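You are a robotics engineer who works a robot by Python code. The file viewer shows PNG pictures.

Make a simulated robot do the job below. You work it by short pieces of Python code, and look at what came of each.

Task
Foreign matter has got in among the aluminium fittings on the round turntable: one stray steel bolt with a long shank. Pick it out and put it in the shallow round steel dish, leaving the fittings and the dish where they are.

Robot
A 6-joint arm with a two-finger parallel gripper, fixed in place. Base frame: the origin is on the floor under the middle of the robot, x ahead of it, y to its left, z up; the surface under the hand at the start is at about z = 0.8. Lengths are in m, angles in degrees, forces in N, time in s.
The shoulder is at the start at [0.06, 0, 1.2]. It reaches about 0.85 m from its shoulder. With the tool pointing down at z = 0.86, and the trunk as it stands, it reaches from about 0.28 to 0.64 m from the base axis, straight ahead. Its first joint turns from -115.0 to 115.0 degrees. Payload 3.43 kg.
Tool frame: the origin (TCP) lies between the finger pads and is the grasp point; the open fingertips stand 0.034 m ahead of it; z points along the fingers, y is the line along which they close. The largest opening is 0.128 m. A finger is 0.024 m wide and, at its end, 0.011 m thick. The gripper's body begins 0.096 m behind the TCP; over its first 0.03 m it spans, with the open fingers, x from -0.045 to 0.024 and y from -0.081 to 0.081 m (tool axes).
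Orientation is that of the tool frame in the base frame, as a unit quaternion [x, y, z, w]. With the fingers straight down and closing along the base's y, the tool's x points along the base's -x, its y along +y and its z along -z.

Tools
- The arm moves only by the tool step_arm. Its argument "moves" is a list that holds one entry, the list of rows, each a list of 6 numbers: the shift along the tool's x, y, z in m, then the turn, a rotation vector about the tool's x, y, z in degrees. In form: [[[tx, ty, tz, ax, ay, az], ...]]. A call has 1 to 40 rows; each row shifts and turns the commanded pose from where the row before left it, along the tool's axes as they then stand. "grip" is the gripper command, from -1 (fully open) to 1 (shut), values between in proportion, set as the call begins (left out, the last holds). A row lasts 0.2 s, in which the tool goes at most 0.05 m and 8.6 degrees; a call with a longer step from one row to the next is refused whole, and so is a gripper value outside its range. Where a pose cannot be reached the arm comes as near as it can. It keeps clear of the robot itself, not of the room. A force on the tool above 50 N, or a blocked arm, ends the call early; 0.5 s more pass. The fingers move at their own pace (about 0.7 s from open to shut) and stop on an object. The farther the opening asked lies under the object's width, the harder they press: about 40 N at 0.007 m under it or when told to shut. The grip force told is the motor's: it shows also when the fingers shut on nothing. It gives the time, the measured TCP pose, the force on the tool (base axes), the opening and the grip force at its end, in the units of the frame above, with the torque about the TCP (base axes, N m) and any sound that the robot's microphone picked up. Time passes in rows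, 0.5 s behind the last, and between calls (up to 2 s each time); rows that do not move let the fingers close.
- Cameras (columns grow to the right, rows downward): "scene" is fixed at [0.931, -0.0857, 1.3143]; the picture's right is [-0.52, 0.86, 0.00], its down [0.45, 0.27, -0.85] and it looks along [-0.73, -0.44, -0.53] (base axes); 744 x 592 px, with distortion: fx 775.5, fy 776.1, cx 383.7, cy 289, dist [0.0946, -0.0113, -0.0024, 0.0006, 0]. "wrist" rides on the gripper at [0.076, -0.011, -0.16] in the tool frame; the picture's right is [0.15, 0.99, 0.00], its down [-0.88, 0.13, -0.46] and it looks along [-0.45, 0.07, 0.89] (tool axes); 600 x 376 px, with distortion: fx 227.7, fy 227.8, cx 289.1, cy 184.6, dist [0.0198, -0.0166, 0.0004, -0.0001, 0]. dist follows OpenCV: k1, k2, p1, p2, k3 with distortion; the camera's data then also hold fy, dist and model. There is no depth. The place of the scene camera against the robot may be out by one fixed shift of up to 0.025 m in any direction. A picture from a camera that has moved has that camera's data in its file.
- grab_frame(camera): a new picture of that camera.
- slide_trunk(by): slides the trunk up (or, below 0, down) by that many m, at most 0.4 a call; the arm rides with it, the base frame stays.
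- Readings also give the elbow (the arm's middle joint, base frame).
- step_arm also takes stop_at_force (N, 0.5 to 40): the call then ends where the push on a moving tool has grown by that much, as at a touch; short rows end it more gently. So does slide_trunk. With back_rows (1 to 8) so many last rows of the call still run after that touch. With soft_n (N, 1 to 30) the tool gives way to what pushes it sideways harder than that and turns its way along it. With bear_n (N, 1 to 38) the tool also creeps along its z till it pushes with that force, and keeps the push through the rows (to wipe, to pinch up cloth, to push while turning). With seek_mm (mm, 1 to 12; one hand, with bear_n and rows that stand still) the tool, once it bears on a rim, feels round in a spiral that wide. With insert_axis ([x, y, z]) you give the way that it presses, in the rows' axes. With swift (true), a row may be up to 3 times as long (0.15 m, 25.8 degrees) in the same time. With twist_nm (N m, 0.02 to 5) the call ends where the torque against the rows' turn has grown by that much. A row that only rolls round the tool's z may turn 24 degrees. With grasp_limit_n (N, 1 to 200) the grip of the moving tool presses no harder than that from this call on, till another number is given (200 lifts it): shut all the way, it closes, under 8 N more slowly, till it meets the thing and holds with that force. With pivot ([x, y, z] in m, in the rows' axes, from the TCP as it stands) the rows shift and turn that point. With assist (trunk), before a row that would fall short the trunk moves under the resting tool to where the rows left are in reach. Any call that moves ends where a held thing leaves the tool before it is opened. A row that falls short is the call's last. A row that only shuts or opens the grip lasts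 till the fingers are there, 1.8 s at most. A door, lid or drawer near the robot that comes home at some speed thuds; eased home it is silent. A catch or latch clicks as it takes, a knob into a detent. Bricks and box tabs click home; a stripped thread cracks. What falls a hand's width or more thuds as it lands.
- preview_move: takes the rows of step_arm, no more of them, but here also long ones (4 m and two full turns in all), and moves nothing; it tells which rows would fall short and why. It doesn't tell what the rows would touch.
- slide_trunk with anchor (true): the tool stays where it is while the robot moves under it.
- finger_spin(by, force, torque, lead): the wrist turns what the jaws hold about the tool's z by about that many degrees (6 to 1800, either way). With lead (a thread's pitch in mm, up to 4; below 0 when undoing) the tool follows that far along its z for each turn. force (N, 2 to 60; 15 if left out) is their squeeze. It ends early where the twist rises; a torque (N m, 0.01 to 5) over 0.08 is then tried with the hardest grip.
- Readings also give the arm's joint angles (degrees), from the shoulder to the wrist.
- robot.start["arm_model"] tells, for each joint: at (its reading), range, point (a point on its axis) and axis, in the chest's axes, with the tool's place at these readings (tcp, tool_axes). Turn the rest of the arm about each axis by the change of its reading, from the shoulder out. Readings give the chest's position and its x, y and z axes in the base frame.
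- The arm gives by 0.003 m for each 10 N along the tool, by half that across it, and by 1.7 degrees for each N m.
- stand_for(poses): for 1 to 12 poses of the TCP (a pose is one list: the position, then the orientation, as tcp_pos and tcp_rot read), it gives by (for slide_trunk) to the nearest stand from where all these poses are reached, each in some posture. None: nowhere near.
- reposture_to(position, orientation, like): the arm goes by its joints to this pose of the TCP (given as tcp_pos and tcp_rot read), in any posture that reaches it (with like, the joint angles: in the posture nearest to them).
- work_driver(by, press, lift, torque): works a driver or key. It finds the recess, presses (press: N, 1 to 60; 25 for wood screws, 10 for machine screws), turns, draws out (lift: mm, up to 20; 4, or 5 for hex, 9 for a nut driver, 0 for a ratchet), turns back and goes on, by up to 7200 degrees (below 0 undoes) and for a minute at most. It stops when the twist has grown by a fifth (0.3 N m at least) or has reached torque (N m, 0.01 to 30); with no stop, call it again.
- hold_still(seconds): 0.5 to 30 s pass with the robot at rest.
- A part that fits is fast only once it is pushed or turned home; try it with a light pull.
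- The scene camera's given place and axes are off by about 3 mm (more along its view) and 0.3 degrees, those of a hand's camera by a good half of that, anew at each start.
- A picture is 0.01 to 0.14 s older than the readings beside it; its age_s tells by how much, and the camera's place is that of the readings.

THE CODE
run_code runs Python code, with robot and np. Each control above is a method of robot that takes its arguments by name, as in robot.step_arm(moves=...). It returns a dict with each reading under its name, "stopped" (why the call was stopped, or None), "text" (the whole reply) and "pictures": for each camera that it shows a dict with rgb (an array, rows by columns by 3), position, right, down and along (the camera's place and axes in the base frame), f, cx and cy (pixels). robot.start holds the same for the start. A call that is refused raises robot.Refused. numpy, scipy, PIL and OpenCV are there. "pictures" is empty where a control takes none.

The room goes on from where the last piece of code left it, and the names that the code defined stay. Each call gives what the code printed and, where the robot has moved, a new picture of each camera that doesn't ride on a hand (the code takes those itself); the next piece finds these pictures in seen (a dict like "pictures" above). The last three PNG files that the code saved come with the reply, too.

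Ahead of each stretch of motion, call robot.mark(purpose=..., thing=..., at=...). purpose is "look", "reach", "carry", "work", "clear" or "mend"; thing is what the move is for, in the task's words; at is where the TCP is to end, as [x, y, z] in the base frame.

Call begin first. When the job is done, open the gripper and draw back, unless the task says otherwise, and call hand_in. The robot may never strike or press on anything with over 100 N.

Request:
begin()

```text
The code runs in /workdir/runs/start0.
time: 0.0
tcp_pos: [0.428, -0.2089, 1.1486]
tcp_rot: [0.0, 1.0, 0.0, 0.0]
force: [0.1, 0.0, -0.5]
torque: [0.0, -0.02, 0.02]
grip_width: 0.1281
finger_force: 0.0
joint angles: [29.5, 18.5, 0.0, 91.7, 0.0, 69.7, -29.5]
elbow: [0.1684, -0.0622, 1.472]
trunk travel left (down, up): [-0.88, 0.11]
chest position: [-0.0003, 0.0007, 1.1998]
chest axes: [[1.0, 0.0002, 0.0], [-0.0002, 1.0, 0.0], [0.0, 0.0, 1.0]]
at 0 s; pictures: scene
```

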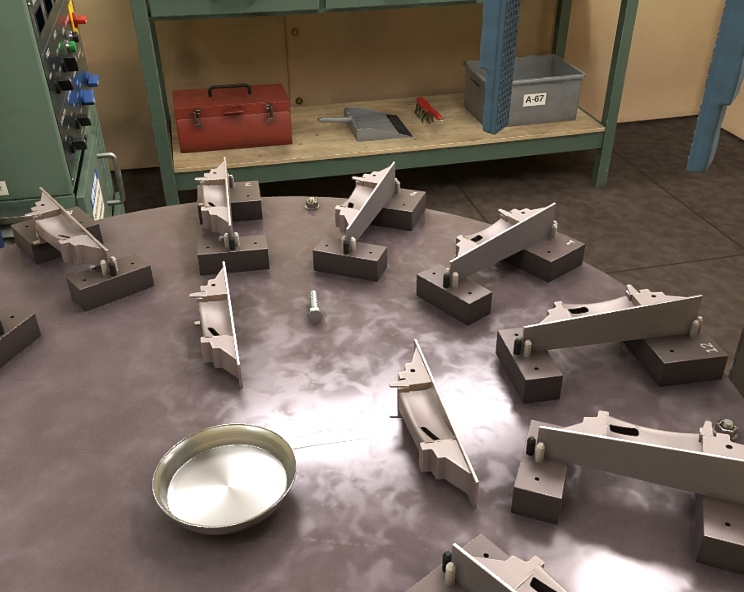

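```python
from PIL import Image
import cv2
print({k:v for k,v in robot.start.items() if k not in('pictures','text')})
s=robot.grab_frame(camera='scene'); w=robot.grab_frame(camera='wrist')
S=s['pictures']['scene']; W=w['pictures']['wrist']
print({k:v for k,v in S.items() if k!='rgb'});print({k:v for k,v in W.items() if k!='rgb'})
Image.fromarray(W['rgb']).resize((1200,752),Image.LANCZOS).save('w0.png')
Image.fromarray(S['rgb']).crop((264,180,364,340)).resize((700,1120),Image.BICUBIC).save('s_bolt.png')
Image.fromarray(S['rgb']).resize((1488,1184),Image.LANCZOS).save('s0.png')
```

```text
{'stopped': None, 'time': 0.0, 'tcp_pos': [0.428, -0.2089, 1.1486], 'tcp_rot': [0.0, 1.0, 0.0, 0.0], 'force': [0.1, 0.0, -0.5], 'torque': [0.0, -0.02, 0.02], 'grip_width': 0.1281, 'finger_force': 0.0, 'joint angles': [29.5, 18.5, 0.0, 91.7, 0.0, 69.7, -29.5], 'elbow': [0.1684, -0.0622, 1.472], 'trunk travel left (down, up)': [-0.88, 0.11], 'chest position': [-0.0003, 0.0007, 1.1998], 'chest axes': [[1.0, 0.0002, 0.0], [-0.0002, 1.0, 0.0], [0.0, 0.0, 1.0]], 'arm_model': {'at': [29.53, 18.53, 0.0, 91.73, 0.0, 69.74, -29.54], 'range': [[-112.0, 112.0], [-18.0, 155.0], [0.0, 0.0], [2.0, 147.0], [-164.0, 164.0], [-115.0, 115.0], [-172.0, 172.0]], 'point': [[0.06, 0.0, -0.1], [0.06, 0.0, 0.0], [0.0846, -0.014, 0.0845], [0.171, -0.0629, 0.2705], [0.2607, -0.1137, 0.2697], [0.4289, -0.2089, 0.1984], [0.4289, -0.2089, 0.1284]], 'axis': [[0.0, 0.0, -1.0], [0.4929, 0.8701, 0.0], [0.0, 0.0, 0.0], [0.4929, 0.8701, 0.0], [0.8163, -0.4624, -0.3462], [0.4928, 0.8701, -0.0001], [0.0, -0.0001, -1.0]], 'slides': [False, False, False, False, False, False, False], 'tcp': [0.4289, -0.209, -0.0526], 'tool_axes': [[-1.0, -0.0003, 0.0], [-0.0003, 1.0, -0.0001], [0.0, -0.0001, -1.0]]}}
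{'position': array([ 0.931 , -0.0857,  1.3143]), 'right': array([-0.5171,  0.8559,  0.    ]), 'down': array([ 0.4527,  0.2735, -0.8487]), 'along': array([-0.7264, -0.4389, -0.5289]), 'f': 775.5, 'cx': 383.7, 'cy': 289.0, 'fy': 776.1, 'dist': array([ 0.0946, -0.0113, -0.0024,  0.0006,  0.    ]), 'model': 'radial', 'age_s': 0.029}
{'position': array([ 0.3513, -0.2204,  1.3076]), 'right': array([-0.1468,  0.9892, -0.0012]), 'down': array([0.8804, 0.1312, 0.4557]), 'along': array([ 0.4509,  0.0658, -0.8901]), 'f': 227.7, 'cx': 289.1, 'cy': 184.6, 'fy': 227.8, 'dist': array([ 0.0198, -0.0166,  0.0004, -0.0001,  0.    ]), 'model': 'radial', 'age_s': 0.022}
at 0 s; pictures: w0.png, s_bolt.png, s0.png
```

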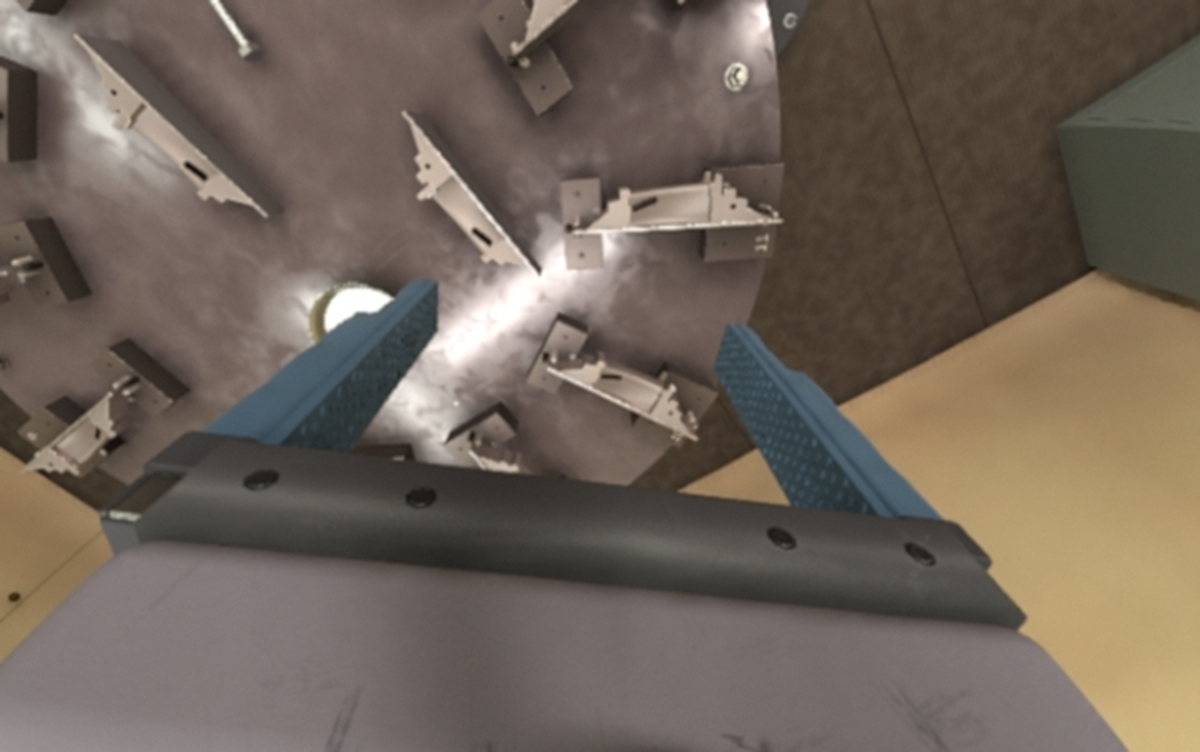

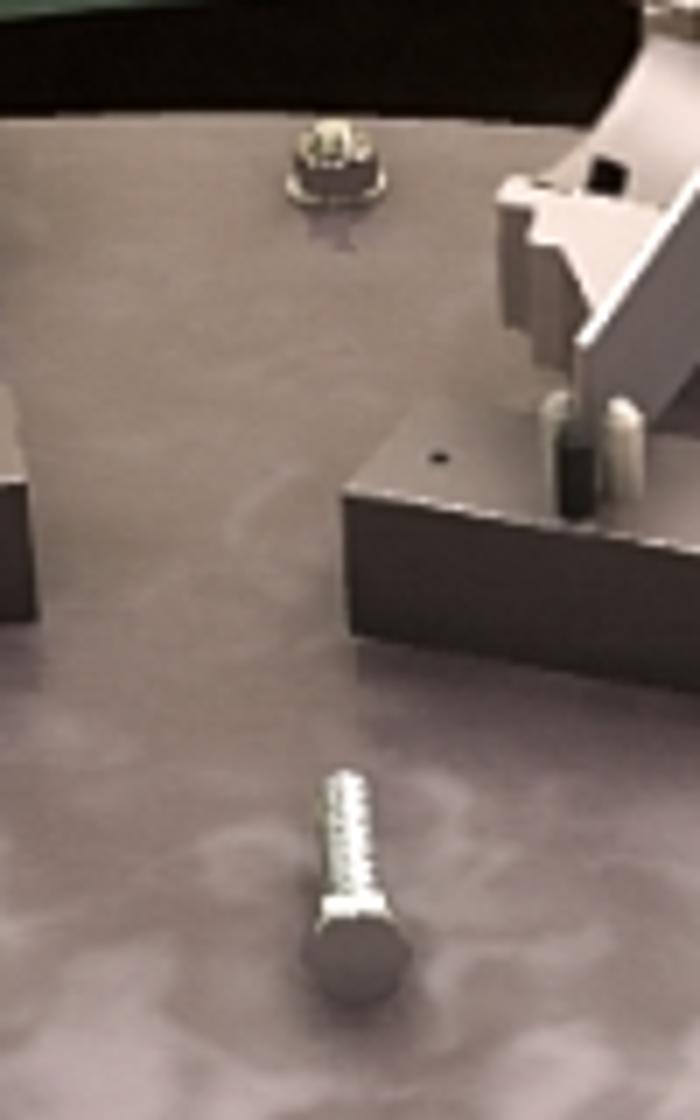

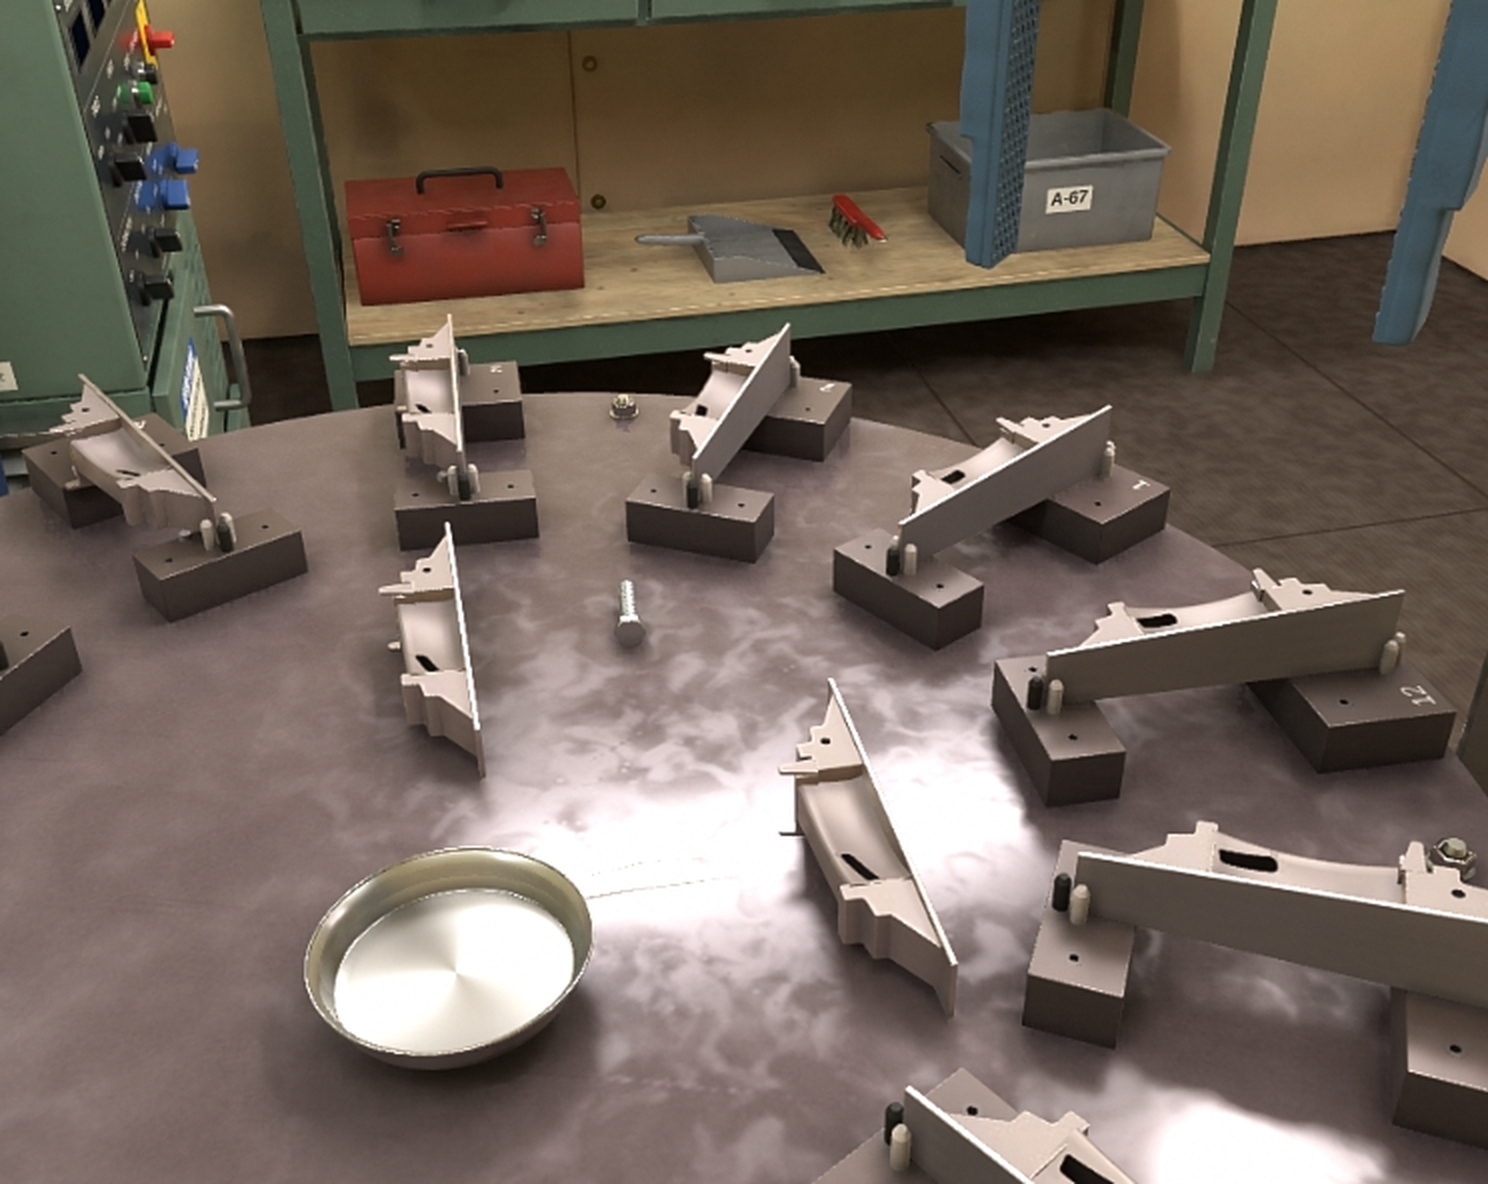

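```python
from scipy.spatial.transform import Rotation as Rot, Slerp
def K(C): return np.array([[C['f'],0,C['cx']],[0,C['fy'],C['cy']],[0,0,1.]])
def RC(C): return np.array([C['right'],C['down'],C['along']]).T
def ray(C,u,v):
    p=cv2.undistortPoints(np.array([[[u,v]]],float),K(C),np.array(C['dist']))[0,0]
    d=RC(C)@np.array([p[0],p[1],1]); return d/np.linalg.norm(d)
def onz(C,u,v,z,off=np.zeros(3)):
    d=ray(C,u,v); o=np.array(C['position'])+off; return o+d*(z-o[2])/d[2]
def proj(C,P,off=np.zeros(3)):
    P=np.atleast_2d(P); q=(P-np.array(C['position'])-off)@RC(C)
    return cv2.projectPoints(q,np.zeros(3),np.zeros(3),K(C),np.array(C['dist']))[0][:,0]
def tri(obs):
    A=np.zeros((3,3));b=np.zeros(3)
    for o,d in obs:
        M=np.eye(3)-np.outer(d,d);A+=M;b+=M@o
    P=np.linalg.solve(A,b)
    return P,[np.linalg.norm(np.cross(P-o,d)) for o,d in obs]
np.set_printoptions(precision=4,suppress=True)
pairs={'head':((314.5,313),(123.5,24.5)),'fitA far tip':((415.5,340),(201.5,55.5)),'fitA near tip':((476.5,482.5),(269,136)),
'fitB far':((223,262),(38,17.5)),'fitB near':((239,364),(133,107)),'nut':((726,425),(367.5,37.5))}
for k,(a,b) in pairs.items():
    print(k,tri([(S['position'],ray(S,*a)),(W['position'],ray(W,*b))]))
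tcp=np.array(robot.start['tcp_pos'])
for sy in(-1,1):
    for sx in(-1,1):
        for yy in (0.064,0.075):
            P=tcp+[sx*0.012,sy*yy,-0.034]; print(P,proj(S,P),proj(W,P))
def crop(C,box,sc,name):
    Image.fromarray(C['rgb']).crop(box).resize(((box[2]-box[0])*sc,(box[3]-box[1])*sc),Image.BICUBIC).save(name)
crop(S,(460,60,744,200),5,'a.png'); crop(W,(0,0,300,190),5,'b.png')
```

```text
head (array([ 0.328 , -0.5362,  0.8093]), [np.float64(0.008078680877872672), np.float64(0.008078680877872864)])
fitA far tip (array([ 0.3576, -0.3848,  0.8463]), [np.float64(0.008636466709661854), np.float64(0.00863646670966181)])
fitA near tip (array([ 0.4874, -0.253 ,  0.8303]), [np.float64(0.008990481229002267), np.float64(0.008990481229002227)])
fitB far (array([ 0.3362, -0.6638,  0.8425]), [np.float64(0.007819920664888768), np.float64(0.007819920664888801)])
fitB near (array([ 0.4693, -0.5277,  0.831 ]), [np.float64(0.007916394195247662), np.float64(0.00791639419524772)])
nut (array([ 0.2849, -0.0949,  0.8175]), [np.float64(0.007129918723562275), np.float64(0.007129918723562262)])
[ 0.416  -0.2729  1.1146] [[531.3887 128.8696]] [[218.384  140.8287]]
[ 0.416  -0.2839  1.1146] [[517.0727 126.1639]] [[205.4529 138.9691]]
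[ 0.44   -0.2729  1.1146] [[518.1325 139.5554]] [[218.2256 166.2636]]
[ 0.44   -0.2839  1.1146] [[503.5076 136.6599]] [[205.9719 164.6046]]
[ 0.416  -0.1449  1.1146] [[721.2076 163.5813]] [[361.5654 161.2453]]
[ 0.416  -0.1339  1.1146] [[739.9278 166.8977]] [[373.3664 162.9128]]
[ 0.44   -0.1449  1.1146] [[712.7126 176.9072]] [[354.2136 184.6569]]
[ 0.44   -0.1339  1.1146] [[731.9783 180.4971]] [[365.4436 186.1742]]
at 0 s; pictures: a.png, b.png
```

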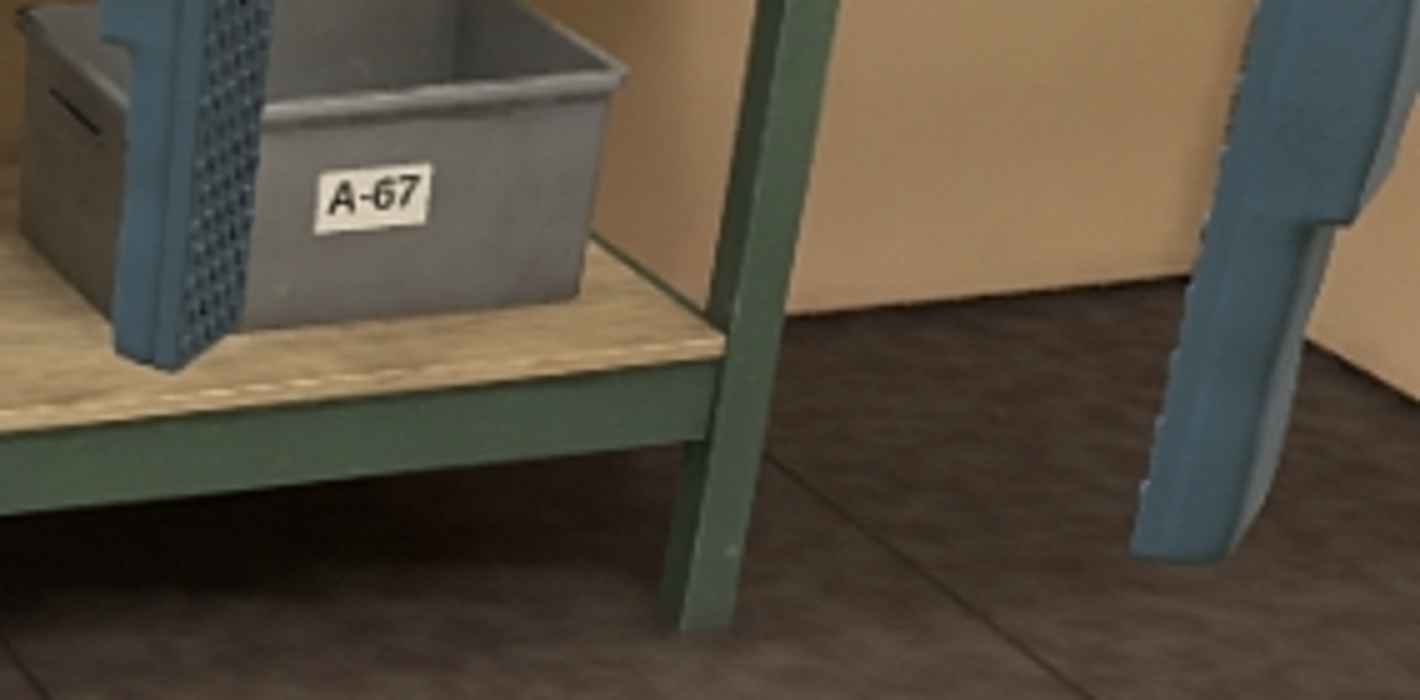

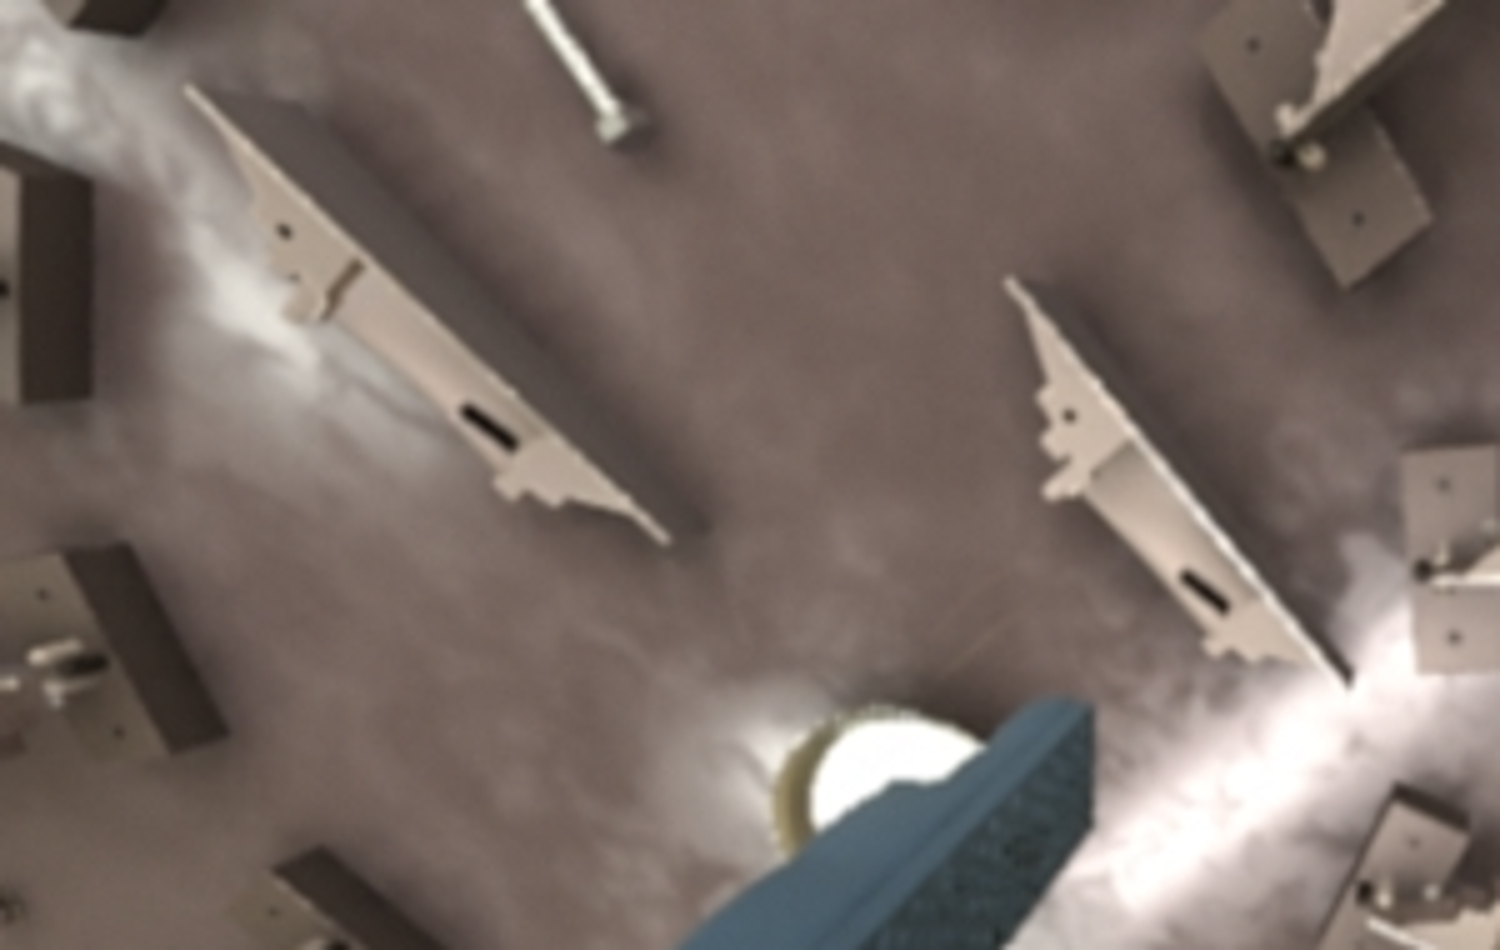

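```python
from scipy.optimize import least_squares
fp=[([0.44,-0.2729,1.1146],(494.9,133.7)),([0.416,-0.2729,1.1146],(507.5,124.5)),([0.44,-0.1449,1.1146],(685.7,169.9)),([0.44,-0.1339,1.1146],(705.1,171.9))]
pairs={'fitA far tip':((415.5,339.7),(201.3,55.3)),'fitA near tip':((476.5,482.5),(269,136)),
'fitB far':((223,261.7),(37.5,17.3)),'fitB near':((239,364),(133,108)),
'hole1':((536.2,368),(271,43.2)),'hole2':((516,334.5),(250,8.5)),'hole3':((536.7,478.5),(290.3,127)),'holeA':((412.2,370.2),(213.3,82.5)),'holeB':((213,284.7),(56.3,45.7))}
def res(x):
    off=x[:3]; S2=dict(S); Rr=Rot.from_rotvec(x[3:6]).as_matrix()
    for k in('right','down','along'): S2[k]=Rr@S[k]
    r=[]
    for P,uv in fp: r+=list((proj(S2,P,off)[0]-uv)/1.5)
    for k,(a,b) in pairs.items():
        d1=ray(S2,*a);d2=ray(W,*b);n=np.cross(d1,d2);n/=np.linalg.norm(n)
        r.append(n@(S['position']+off-W['position'])/0.002)
    r+=list(x[3:6]/np.radians(0.3)); r+=list(off/0.02)
    return r
o=least_squares(res,np.zeros(6)); print(o.x,o.fun)
off=o.x[:3]; Rs=Rot.from_rotvec(o.x[3:6]).as_matrix()
def fixS(C):
    C=dict(C); C['position']=np.array(C['position'])+off
    for k in('right','down','along'): C[k]=Rs@C[k]
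    return C
S2=fixS(S)
for k,(a,b) in list(pairs.items())+[('head',((314.5,314),(123.3,24.5)))]:
    print(k,tri([(S2['position'],ray(S2,*a)),(W['position'],ray(W,*b))]))
for z in(0.80,0.805,0.81):
    print(z,onz(S2,314.5,316.5,z+0.004),onz(S2,312.8,293,z))
rim=np.array([(305,968),(340,903),(400,863),(470,847),(540,864),(580,896),(594,938),(570,990),(510,1036),(430,1055),(360,1041),(320,1008)])/2-0.25
for z in(0.815,0.825,0.835):
    P=np.array([onz(S2,*p,z) for p in rim])
    c=least_squares(lambda c:np.linalg.norm(P[:,:2]-c[:2],axis=1)-c[2],[0.5,-0.4,0.05]); print(z,c.x,np.abs(c.fun).max())
# table height from vertical edges
for top,bot,zt in [((476.5,482.5),(475.5,508),None),((239,364),(241.5,388),None)]:
    k='fitA near tip' if top[0]>400 else 'fitB near'
    P,_=tri([(S2['position'],ray(S2,*pairs[k][0])),(W['position'],ray(W,*pairs[k][1]))])
    print(tri([(P,np.array([0,0,1.])),(S2['position'],ray(S2,*bot))]))
```

```text
[-0.0057  0.014  -0.0046 -0.0002  0.0017 -0.0028] [-0.3474 -0.1967  0.4911 -1.0259 -0.1383  0.0045 -0.4932  1.0014  0.0266
  0.6246  0.1463 -0.3496  0.319   0.1352  0.4847  0.0757 -0.2275 -0.0465
  0.3267 -0.5377 -0.284   0.6998 -0.2291]
fitA far tip (array([ 0.3553, -0.3757,  0.8482]), [np.float64(2.6579393635888914e-05), np.float64(2.6579393635947e-05)])
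fitA near tip (array([ 0.485 , -0.2449,  0.8302]), [np.float64(0.0006245851601730618), np.float64(0.0006245851601729585)])
fitB far (array([ 0.3349, -0.6484,  0.8489]), [np.float64(0.00014631216464688755), np.float64(0.0001463121646470887)])
fitB near (array([ 0.4673, -0.5153,  0.836 ]), [np.float64(0.0003495698248938351), np.float64(0.0003495698248937486)])
hole1 (array([ 0.3184, -0.2585,  0.8344]), [np.float64(0.00031895902209455867), np.float64(0.0003189590220945569)])
hole2 (array([ 0.2745, -0.2984,  0.834 ]), [np.float64(0.00013518847125364056), np.float64(0.00013518847125364993)])
hole3 (array([ 0.4586, -0.203 ,  0.8343]), [np.float64(0.0004846916874844532), np.float64(0.00048469168748445227)])
holeA (array([ 0.3965, -0.3564,  0.8442]), [np.float64(7.568751564634619e-05), np.float64(7.568751564633425e-05)])
holeB (array([ 0.3755, -0.629 ,  0.8446]), [np.float64(0.00022751764712259577), np.float64(0.0002275176471225901)])
head (array([ 0.3266, -0.5246,  0.8125]), [np.float64(0.0006181150342143828), np.float64(0.000618115034214536)])
0.8 [ 0.3209 -0.5285  0.804 ] [ 0.2746 -0.5641  0.8   ]
0.805 [ 0.3268 -0.524   0.809 ] [ 0.281  -0.5593  0.805 ]
0.81 [ 0.3328 -0.5195  0.814 ] [ 0.2874 -0.5544  0.81  ]
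0.815 [ 0.5717 -0.4442  0.0607] 0.0013818356854101432
0.825 [ 0.5789 -0.4366  0.0594] 0.0013539039030447883
0.835 [ 0.586  -0.4291  0.0582] 0.001325972115851684
(array([ 0.485 , -0.2448,  0.8006]), [np.float64(0.00014970305164619361), np.float64(0.00014970305164630366)])
(array([ 0.4673, -0.5154,  0.8051]), [np.float64(5.795427901646372e-05), np.float64(5.7954279016582965e-05)])
at 0 s; pictures: none, as the robot has not moved
```

```python
R0=Rot.from_quat([0,1,0,0])
def Ry(yaw): return Rot.from_euler('z',yaw,degrees=True)*R0
def pose(p,yaw): return list(map(float,p))+list(map(float,Ry(yaw).as_quat()))
ps=[pose([0.308,-0.538,0.93],37),pose([0.308,-0.538,0.835],37),pose([0.58,-0.437,0.93],37),pose([0.58,-0.437,0.835],37)]
print(robot.stand_for(poses=ps))
print(robot.stand_for(poses=ps[:2]))
print(robot.stand_for(poses=ps+[pose([0.60,-0.45,0.83],37)]))
print(robot.stand_for(poses=ps+[pose(tcp,0)]))
```

```text
{'stopped': None, 'text': 'by: None', 'by': None, 'pictures': {}}
{'stopped': None, 'text': 'by: None', 'by': None, 'pictures': {}}
{'stopped': None, 'text': 'by: None', 'by': None, 'pictures': {}}
{'stopped': None, 'text': 'by: None', 'by': None, 'pictures': {}}
at 0 s; pictures: scene
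```

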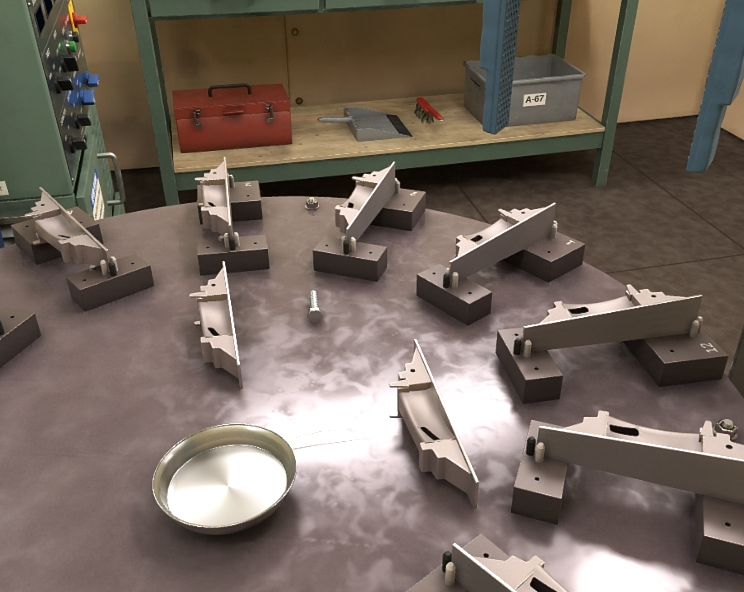

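```python
def lean(yaw,a):  # lean about tool x so that fingertips point outward (toward tool -y)
    return Ry(yaw)*Rot.from_euler('x',a,degrees=True)
print(lean(37,10).as_matrix())
def rows_for(p0,r0,wps):
    rows=[];p=np.array(p0,float);r=r0
    for q,s in wps:
        q=np.array(q,float)
        rows.append([float(x) for x in list(r.inv().apply(q-p))+list((r.inv()*s).as_rotvec(degrees=True))]);p=q;r=s
    return rows
for a in(0,3,5,8,12):
    r=lean(37,a);g=np.array([0.308,-0.538,0.803])-r.apply([0,0,0.034])
    print(a,robot.preview_move(moves=[rows_for(tcp,R0,[(g+[0,0,0.08],r),(g,r)])])['text'])
for a in(20,23,26,30):
    r=lean(48,a);g=np.array([0.579,-0.437,0.812])-r.apply([0,0,0.034])
    print(a,robot.preview_move(moves=[rows_for(tcp,R0,[(g+[0,0,0.08],r),(g,r)])])['text'])
```

```text
[[-0.7986 -0.5927  0.1045]
 [-0.6018  0.7865 -0.1387]
 [ 0.     -0.1736 -0.9848]]
0 every row is in reach
3 every row is in reach
5 every row is in reach
8 every row is in reach
12 every row is in reach
20 every row is in reach
23 every row is in reach
26 every row is in reach
30 every row is in reach
at 0 s; pictures: scene
```

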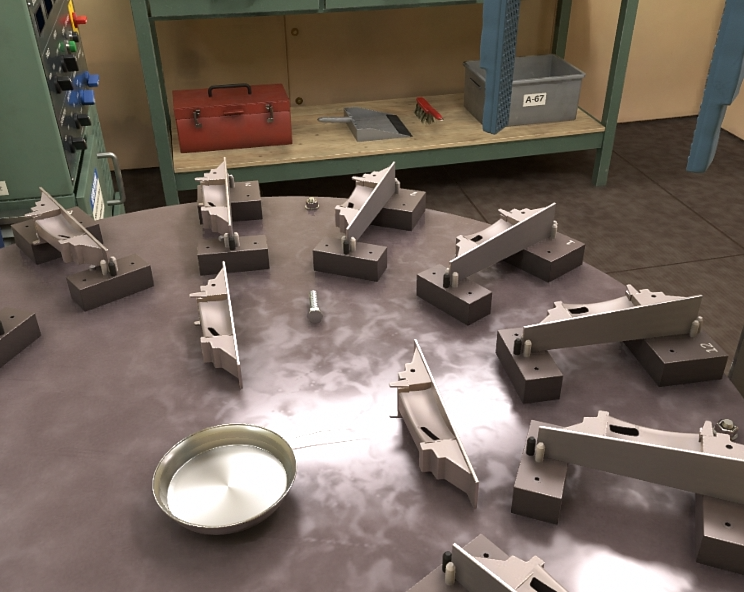

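```python
def wd(g,r,dz=0):
    w=g-r.apply([0,0,0.251]); return np.linalg.norm(w-[0.06,0,1.2+dz])
for a in(0,3,5,8,12):
    r=lean(37,a);g=np.array([0.308,-0.538,0.803])-r.apply([0,0,0.034])
    print(a,wd(g,r),wd(g,r,-0.04),wd(g,r,-0.1),robot.stand_for(poses=[list(map(float,list(g)+list(r.as_quat())))])['text'])
for a in(12,15,18,20,23,26,30):
    r=lean(48,a);g=np.array([0.579,-0.437,0.812])-r.apply([0,0,0.034])
    print(a,wd(g,r),wd(g,r,-0.04),wd(g,r,-0.1),robot.stand_for(poses=[list(map(float,list(g)+list(r.as_quat())))])['text'],robot.preview_move(moves=[rows_for(tcp,R0,[(g+[0,0,0.08],r),(g,r)])])['text'])
```

```text
0 0.6029029772691458 0.5967679616065192 0.5925301680083471 by: None
3 0.5886698496507011 0.5823580902504775 0.5779741130611212 by: None
5 0.5793041200518932 0.5728407305923613 0.5683100925554005 by: -0.1
8 0.565481742792073 0.5587376069305413 0.5539087301617747 by: -0.1
12 0.5475671971077062 0.540343965123254 0.5349619132145919 by: -0.1
12 0.6288165139618824 0.6231147354443682 0.6193259412240062 by: None would fall short: row 1, 2 (row 1: the arm is stretched; short by 0.027 m and 4.0 degrees; no clear posture reaches the last pose from here; it does with the tool turned by [-20.0, -22.0, 0.0] degrees about the base axes; with assist the robot looks for a place from which the rows are in reach)
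15 0.615171970289726 0.6091138332606921 0.6048919945978956 by: None would fall short: row 1, 2 (row 1: the arm is stretched; short by 0.004 m and 0.0 degrees; the last pose is in reach with the trunk moved by -0.1 m; with assist the robot looks for a place from which the rows are in reach)
18 0.6019324088249841 0.5954550473086757 0.5907053802215378 by: None every row is in reach
20 0.5933629105990053 0.5865701453606736 0.5814138139563937 by: None every row is in reach
23 0.5809435637546395 0.5736226415742814 0.5677712575630525 by: -0.1 every row is in reach
26 0.5691074139512224 0.5611913692047207 0.5545399077192738 by: -0.1 every row is in reach
30 0.5543551961239119 0.5455410733170015 0.5376552161797501 by: -0.1 every row is in reach
at 0 s; pictures: scene
```

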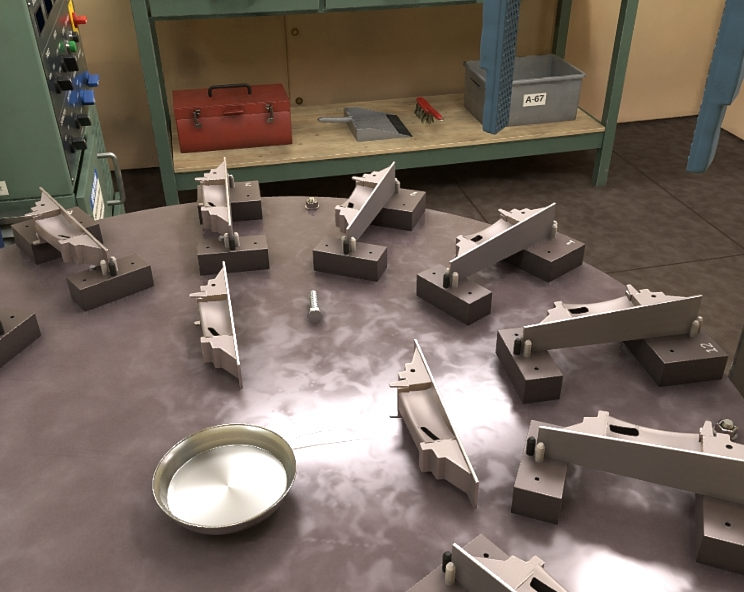

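```python
cp=tcp.copy(); cr=R0
def ease(n):
    t=np.arange(1,n+1)/n; return t*t*(3-2*t)
def line(q,s,n):
    sl=Slerp([0,1],Rot.concatenate([cr,s]))
    return [(cp+(np.array(q)-cp)*t,sl(min(t,1))) for t in ease(n)]
def go(wps,**kw):
    global cp,cr
    r=robot.step_arm(moves=[rows_for(cp,cr,wps)],**kw)
    if r['stopped']: cp=np.array(r['tcp_pos']);cr=Rot.from_quat(r['tcp_rot'])
    else: cp=np.array(wps[-1][0]);cr=wps[-1][1]
    print(r['text']); print('cmd',cp,cr.as_quat()); return r
rg=lean(37,4); g=np.array([0.308,-0.538,0.805])-rg.apply([0,0,0.034]); pre=g-rg.apply([0,0,0.06])
robot.mark(purpose='reach',thing='stray steel bolt',at=list(map(float,g)))
r=go(line(pre,rg,16),grip=0.45)
W1=robot.grab_frame(camera='wrist')['pictures']['wrist']; S1=fixS(robot.grab_frame(camera='scene')['pictures']['scene'])
crop(W1,(0,0,600,376),2,'w1.png'); crop(W1,(220,40,360,180),8,'w1z.png'); crop(S1,(260,200,380,340),8,'s1z.png')
```

```text
time: 3.6
tcp_pos: [0.307, -0.5314, 0.8978]
tcp_rot: [-0.316, 0.948, -0.034, 0.01]
force: [0.9, 0.0, 0.5]
torque: [0.03, -0.02, 0.02]
grip_width: 0.0347
finger_force: 0.1
joint angles: [65.6, 69.2, 0.0, 51.5, 1.0, 55.4, -102.9]
elbow: [0.1789, -0.2626, 1.2732]
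joints allow a turn about the tool's z of: [270.0, -70.0]
trunk travel left (down, up): [-0.88, 0.11]
chest position: [-0.0002, 0.0007, 1.1999]
chest axes: [[1.0, 0.0, -0.0001], [0.0, 1.0, 0.0], [0.0001, 0.0, 1.0]]
cmd [ 0.3041 -0.5328  0.8988] [-0.3171  0.9477 -0.0331  0.0111]
at 4 s; pictures: scene, w1.png, w1z.png, s1z.png
```

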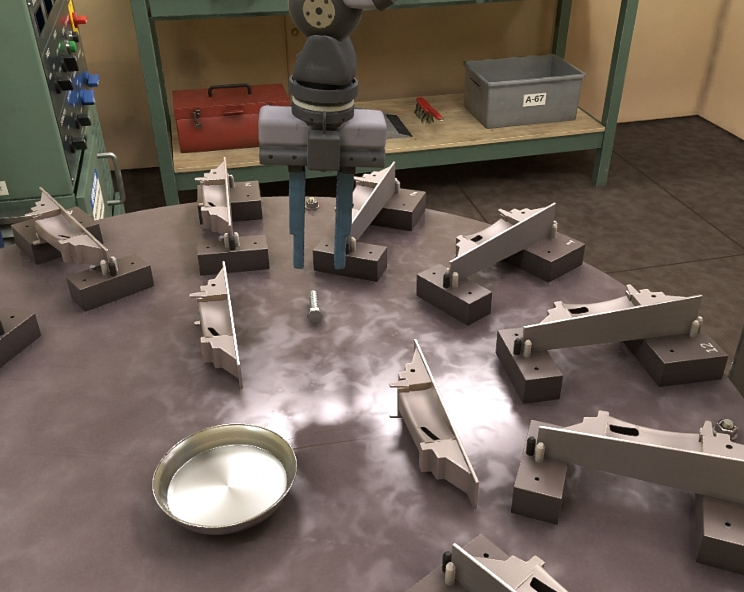

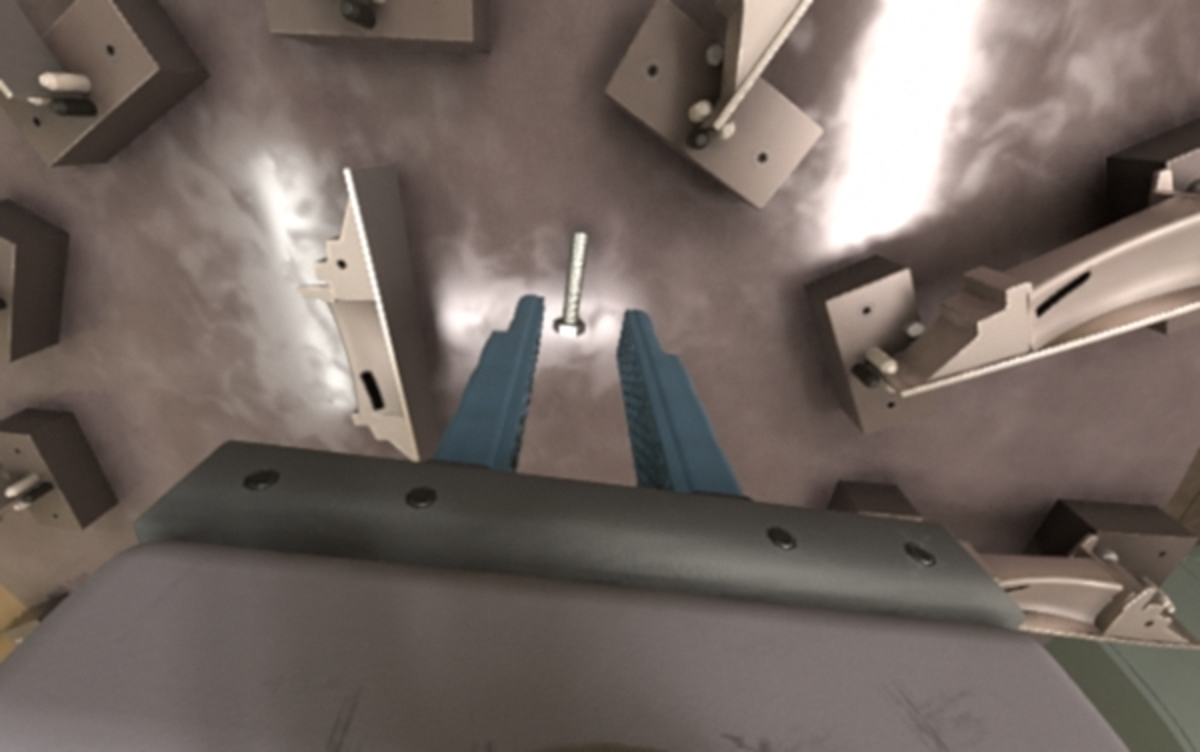

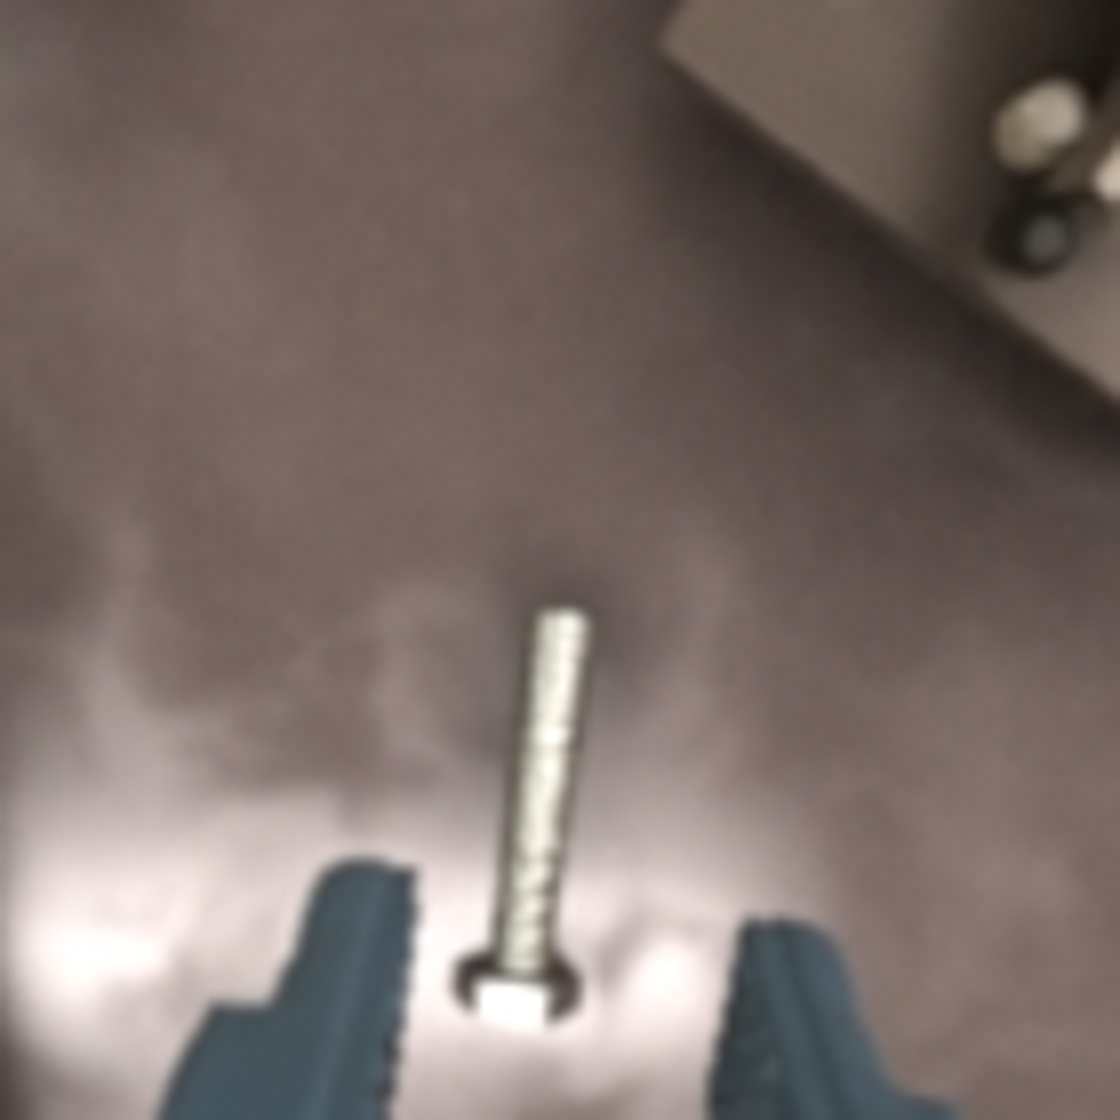

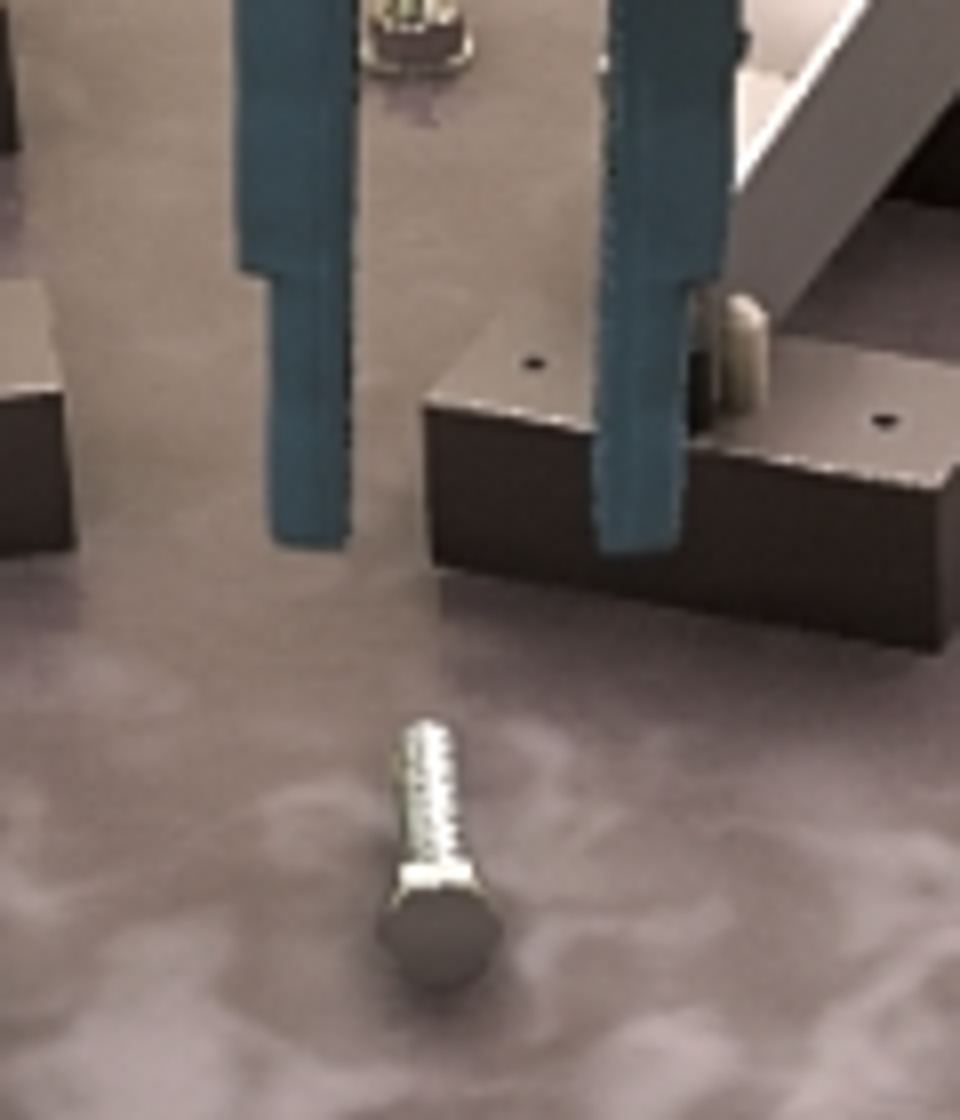

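```python
w=robot.grab_frame(camera='wrist'); print(w['text']); W1b=w['pictures']['wrist']; print(W1['position'],W1b['position'])
S1=fixS(robot.grab_frame(camera='scene')['pictures']['scene'])
crop(W1b,(150,0,430,190),5,'w1z.png'); crop(S1,(180,210,400,340),6,'s1z.png')
```

```text
taken
[ 0.2444 -0.578   1.0577] [ 0.2444 -0.578   1.0577]
at 4 s; pictures: w1z.png, s1z.png
```

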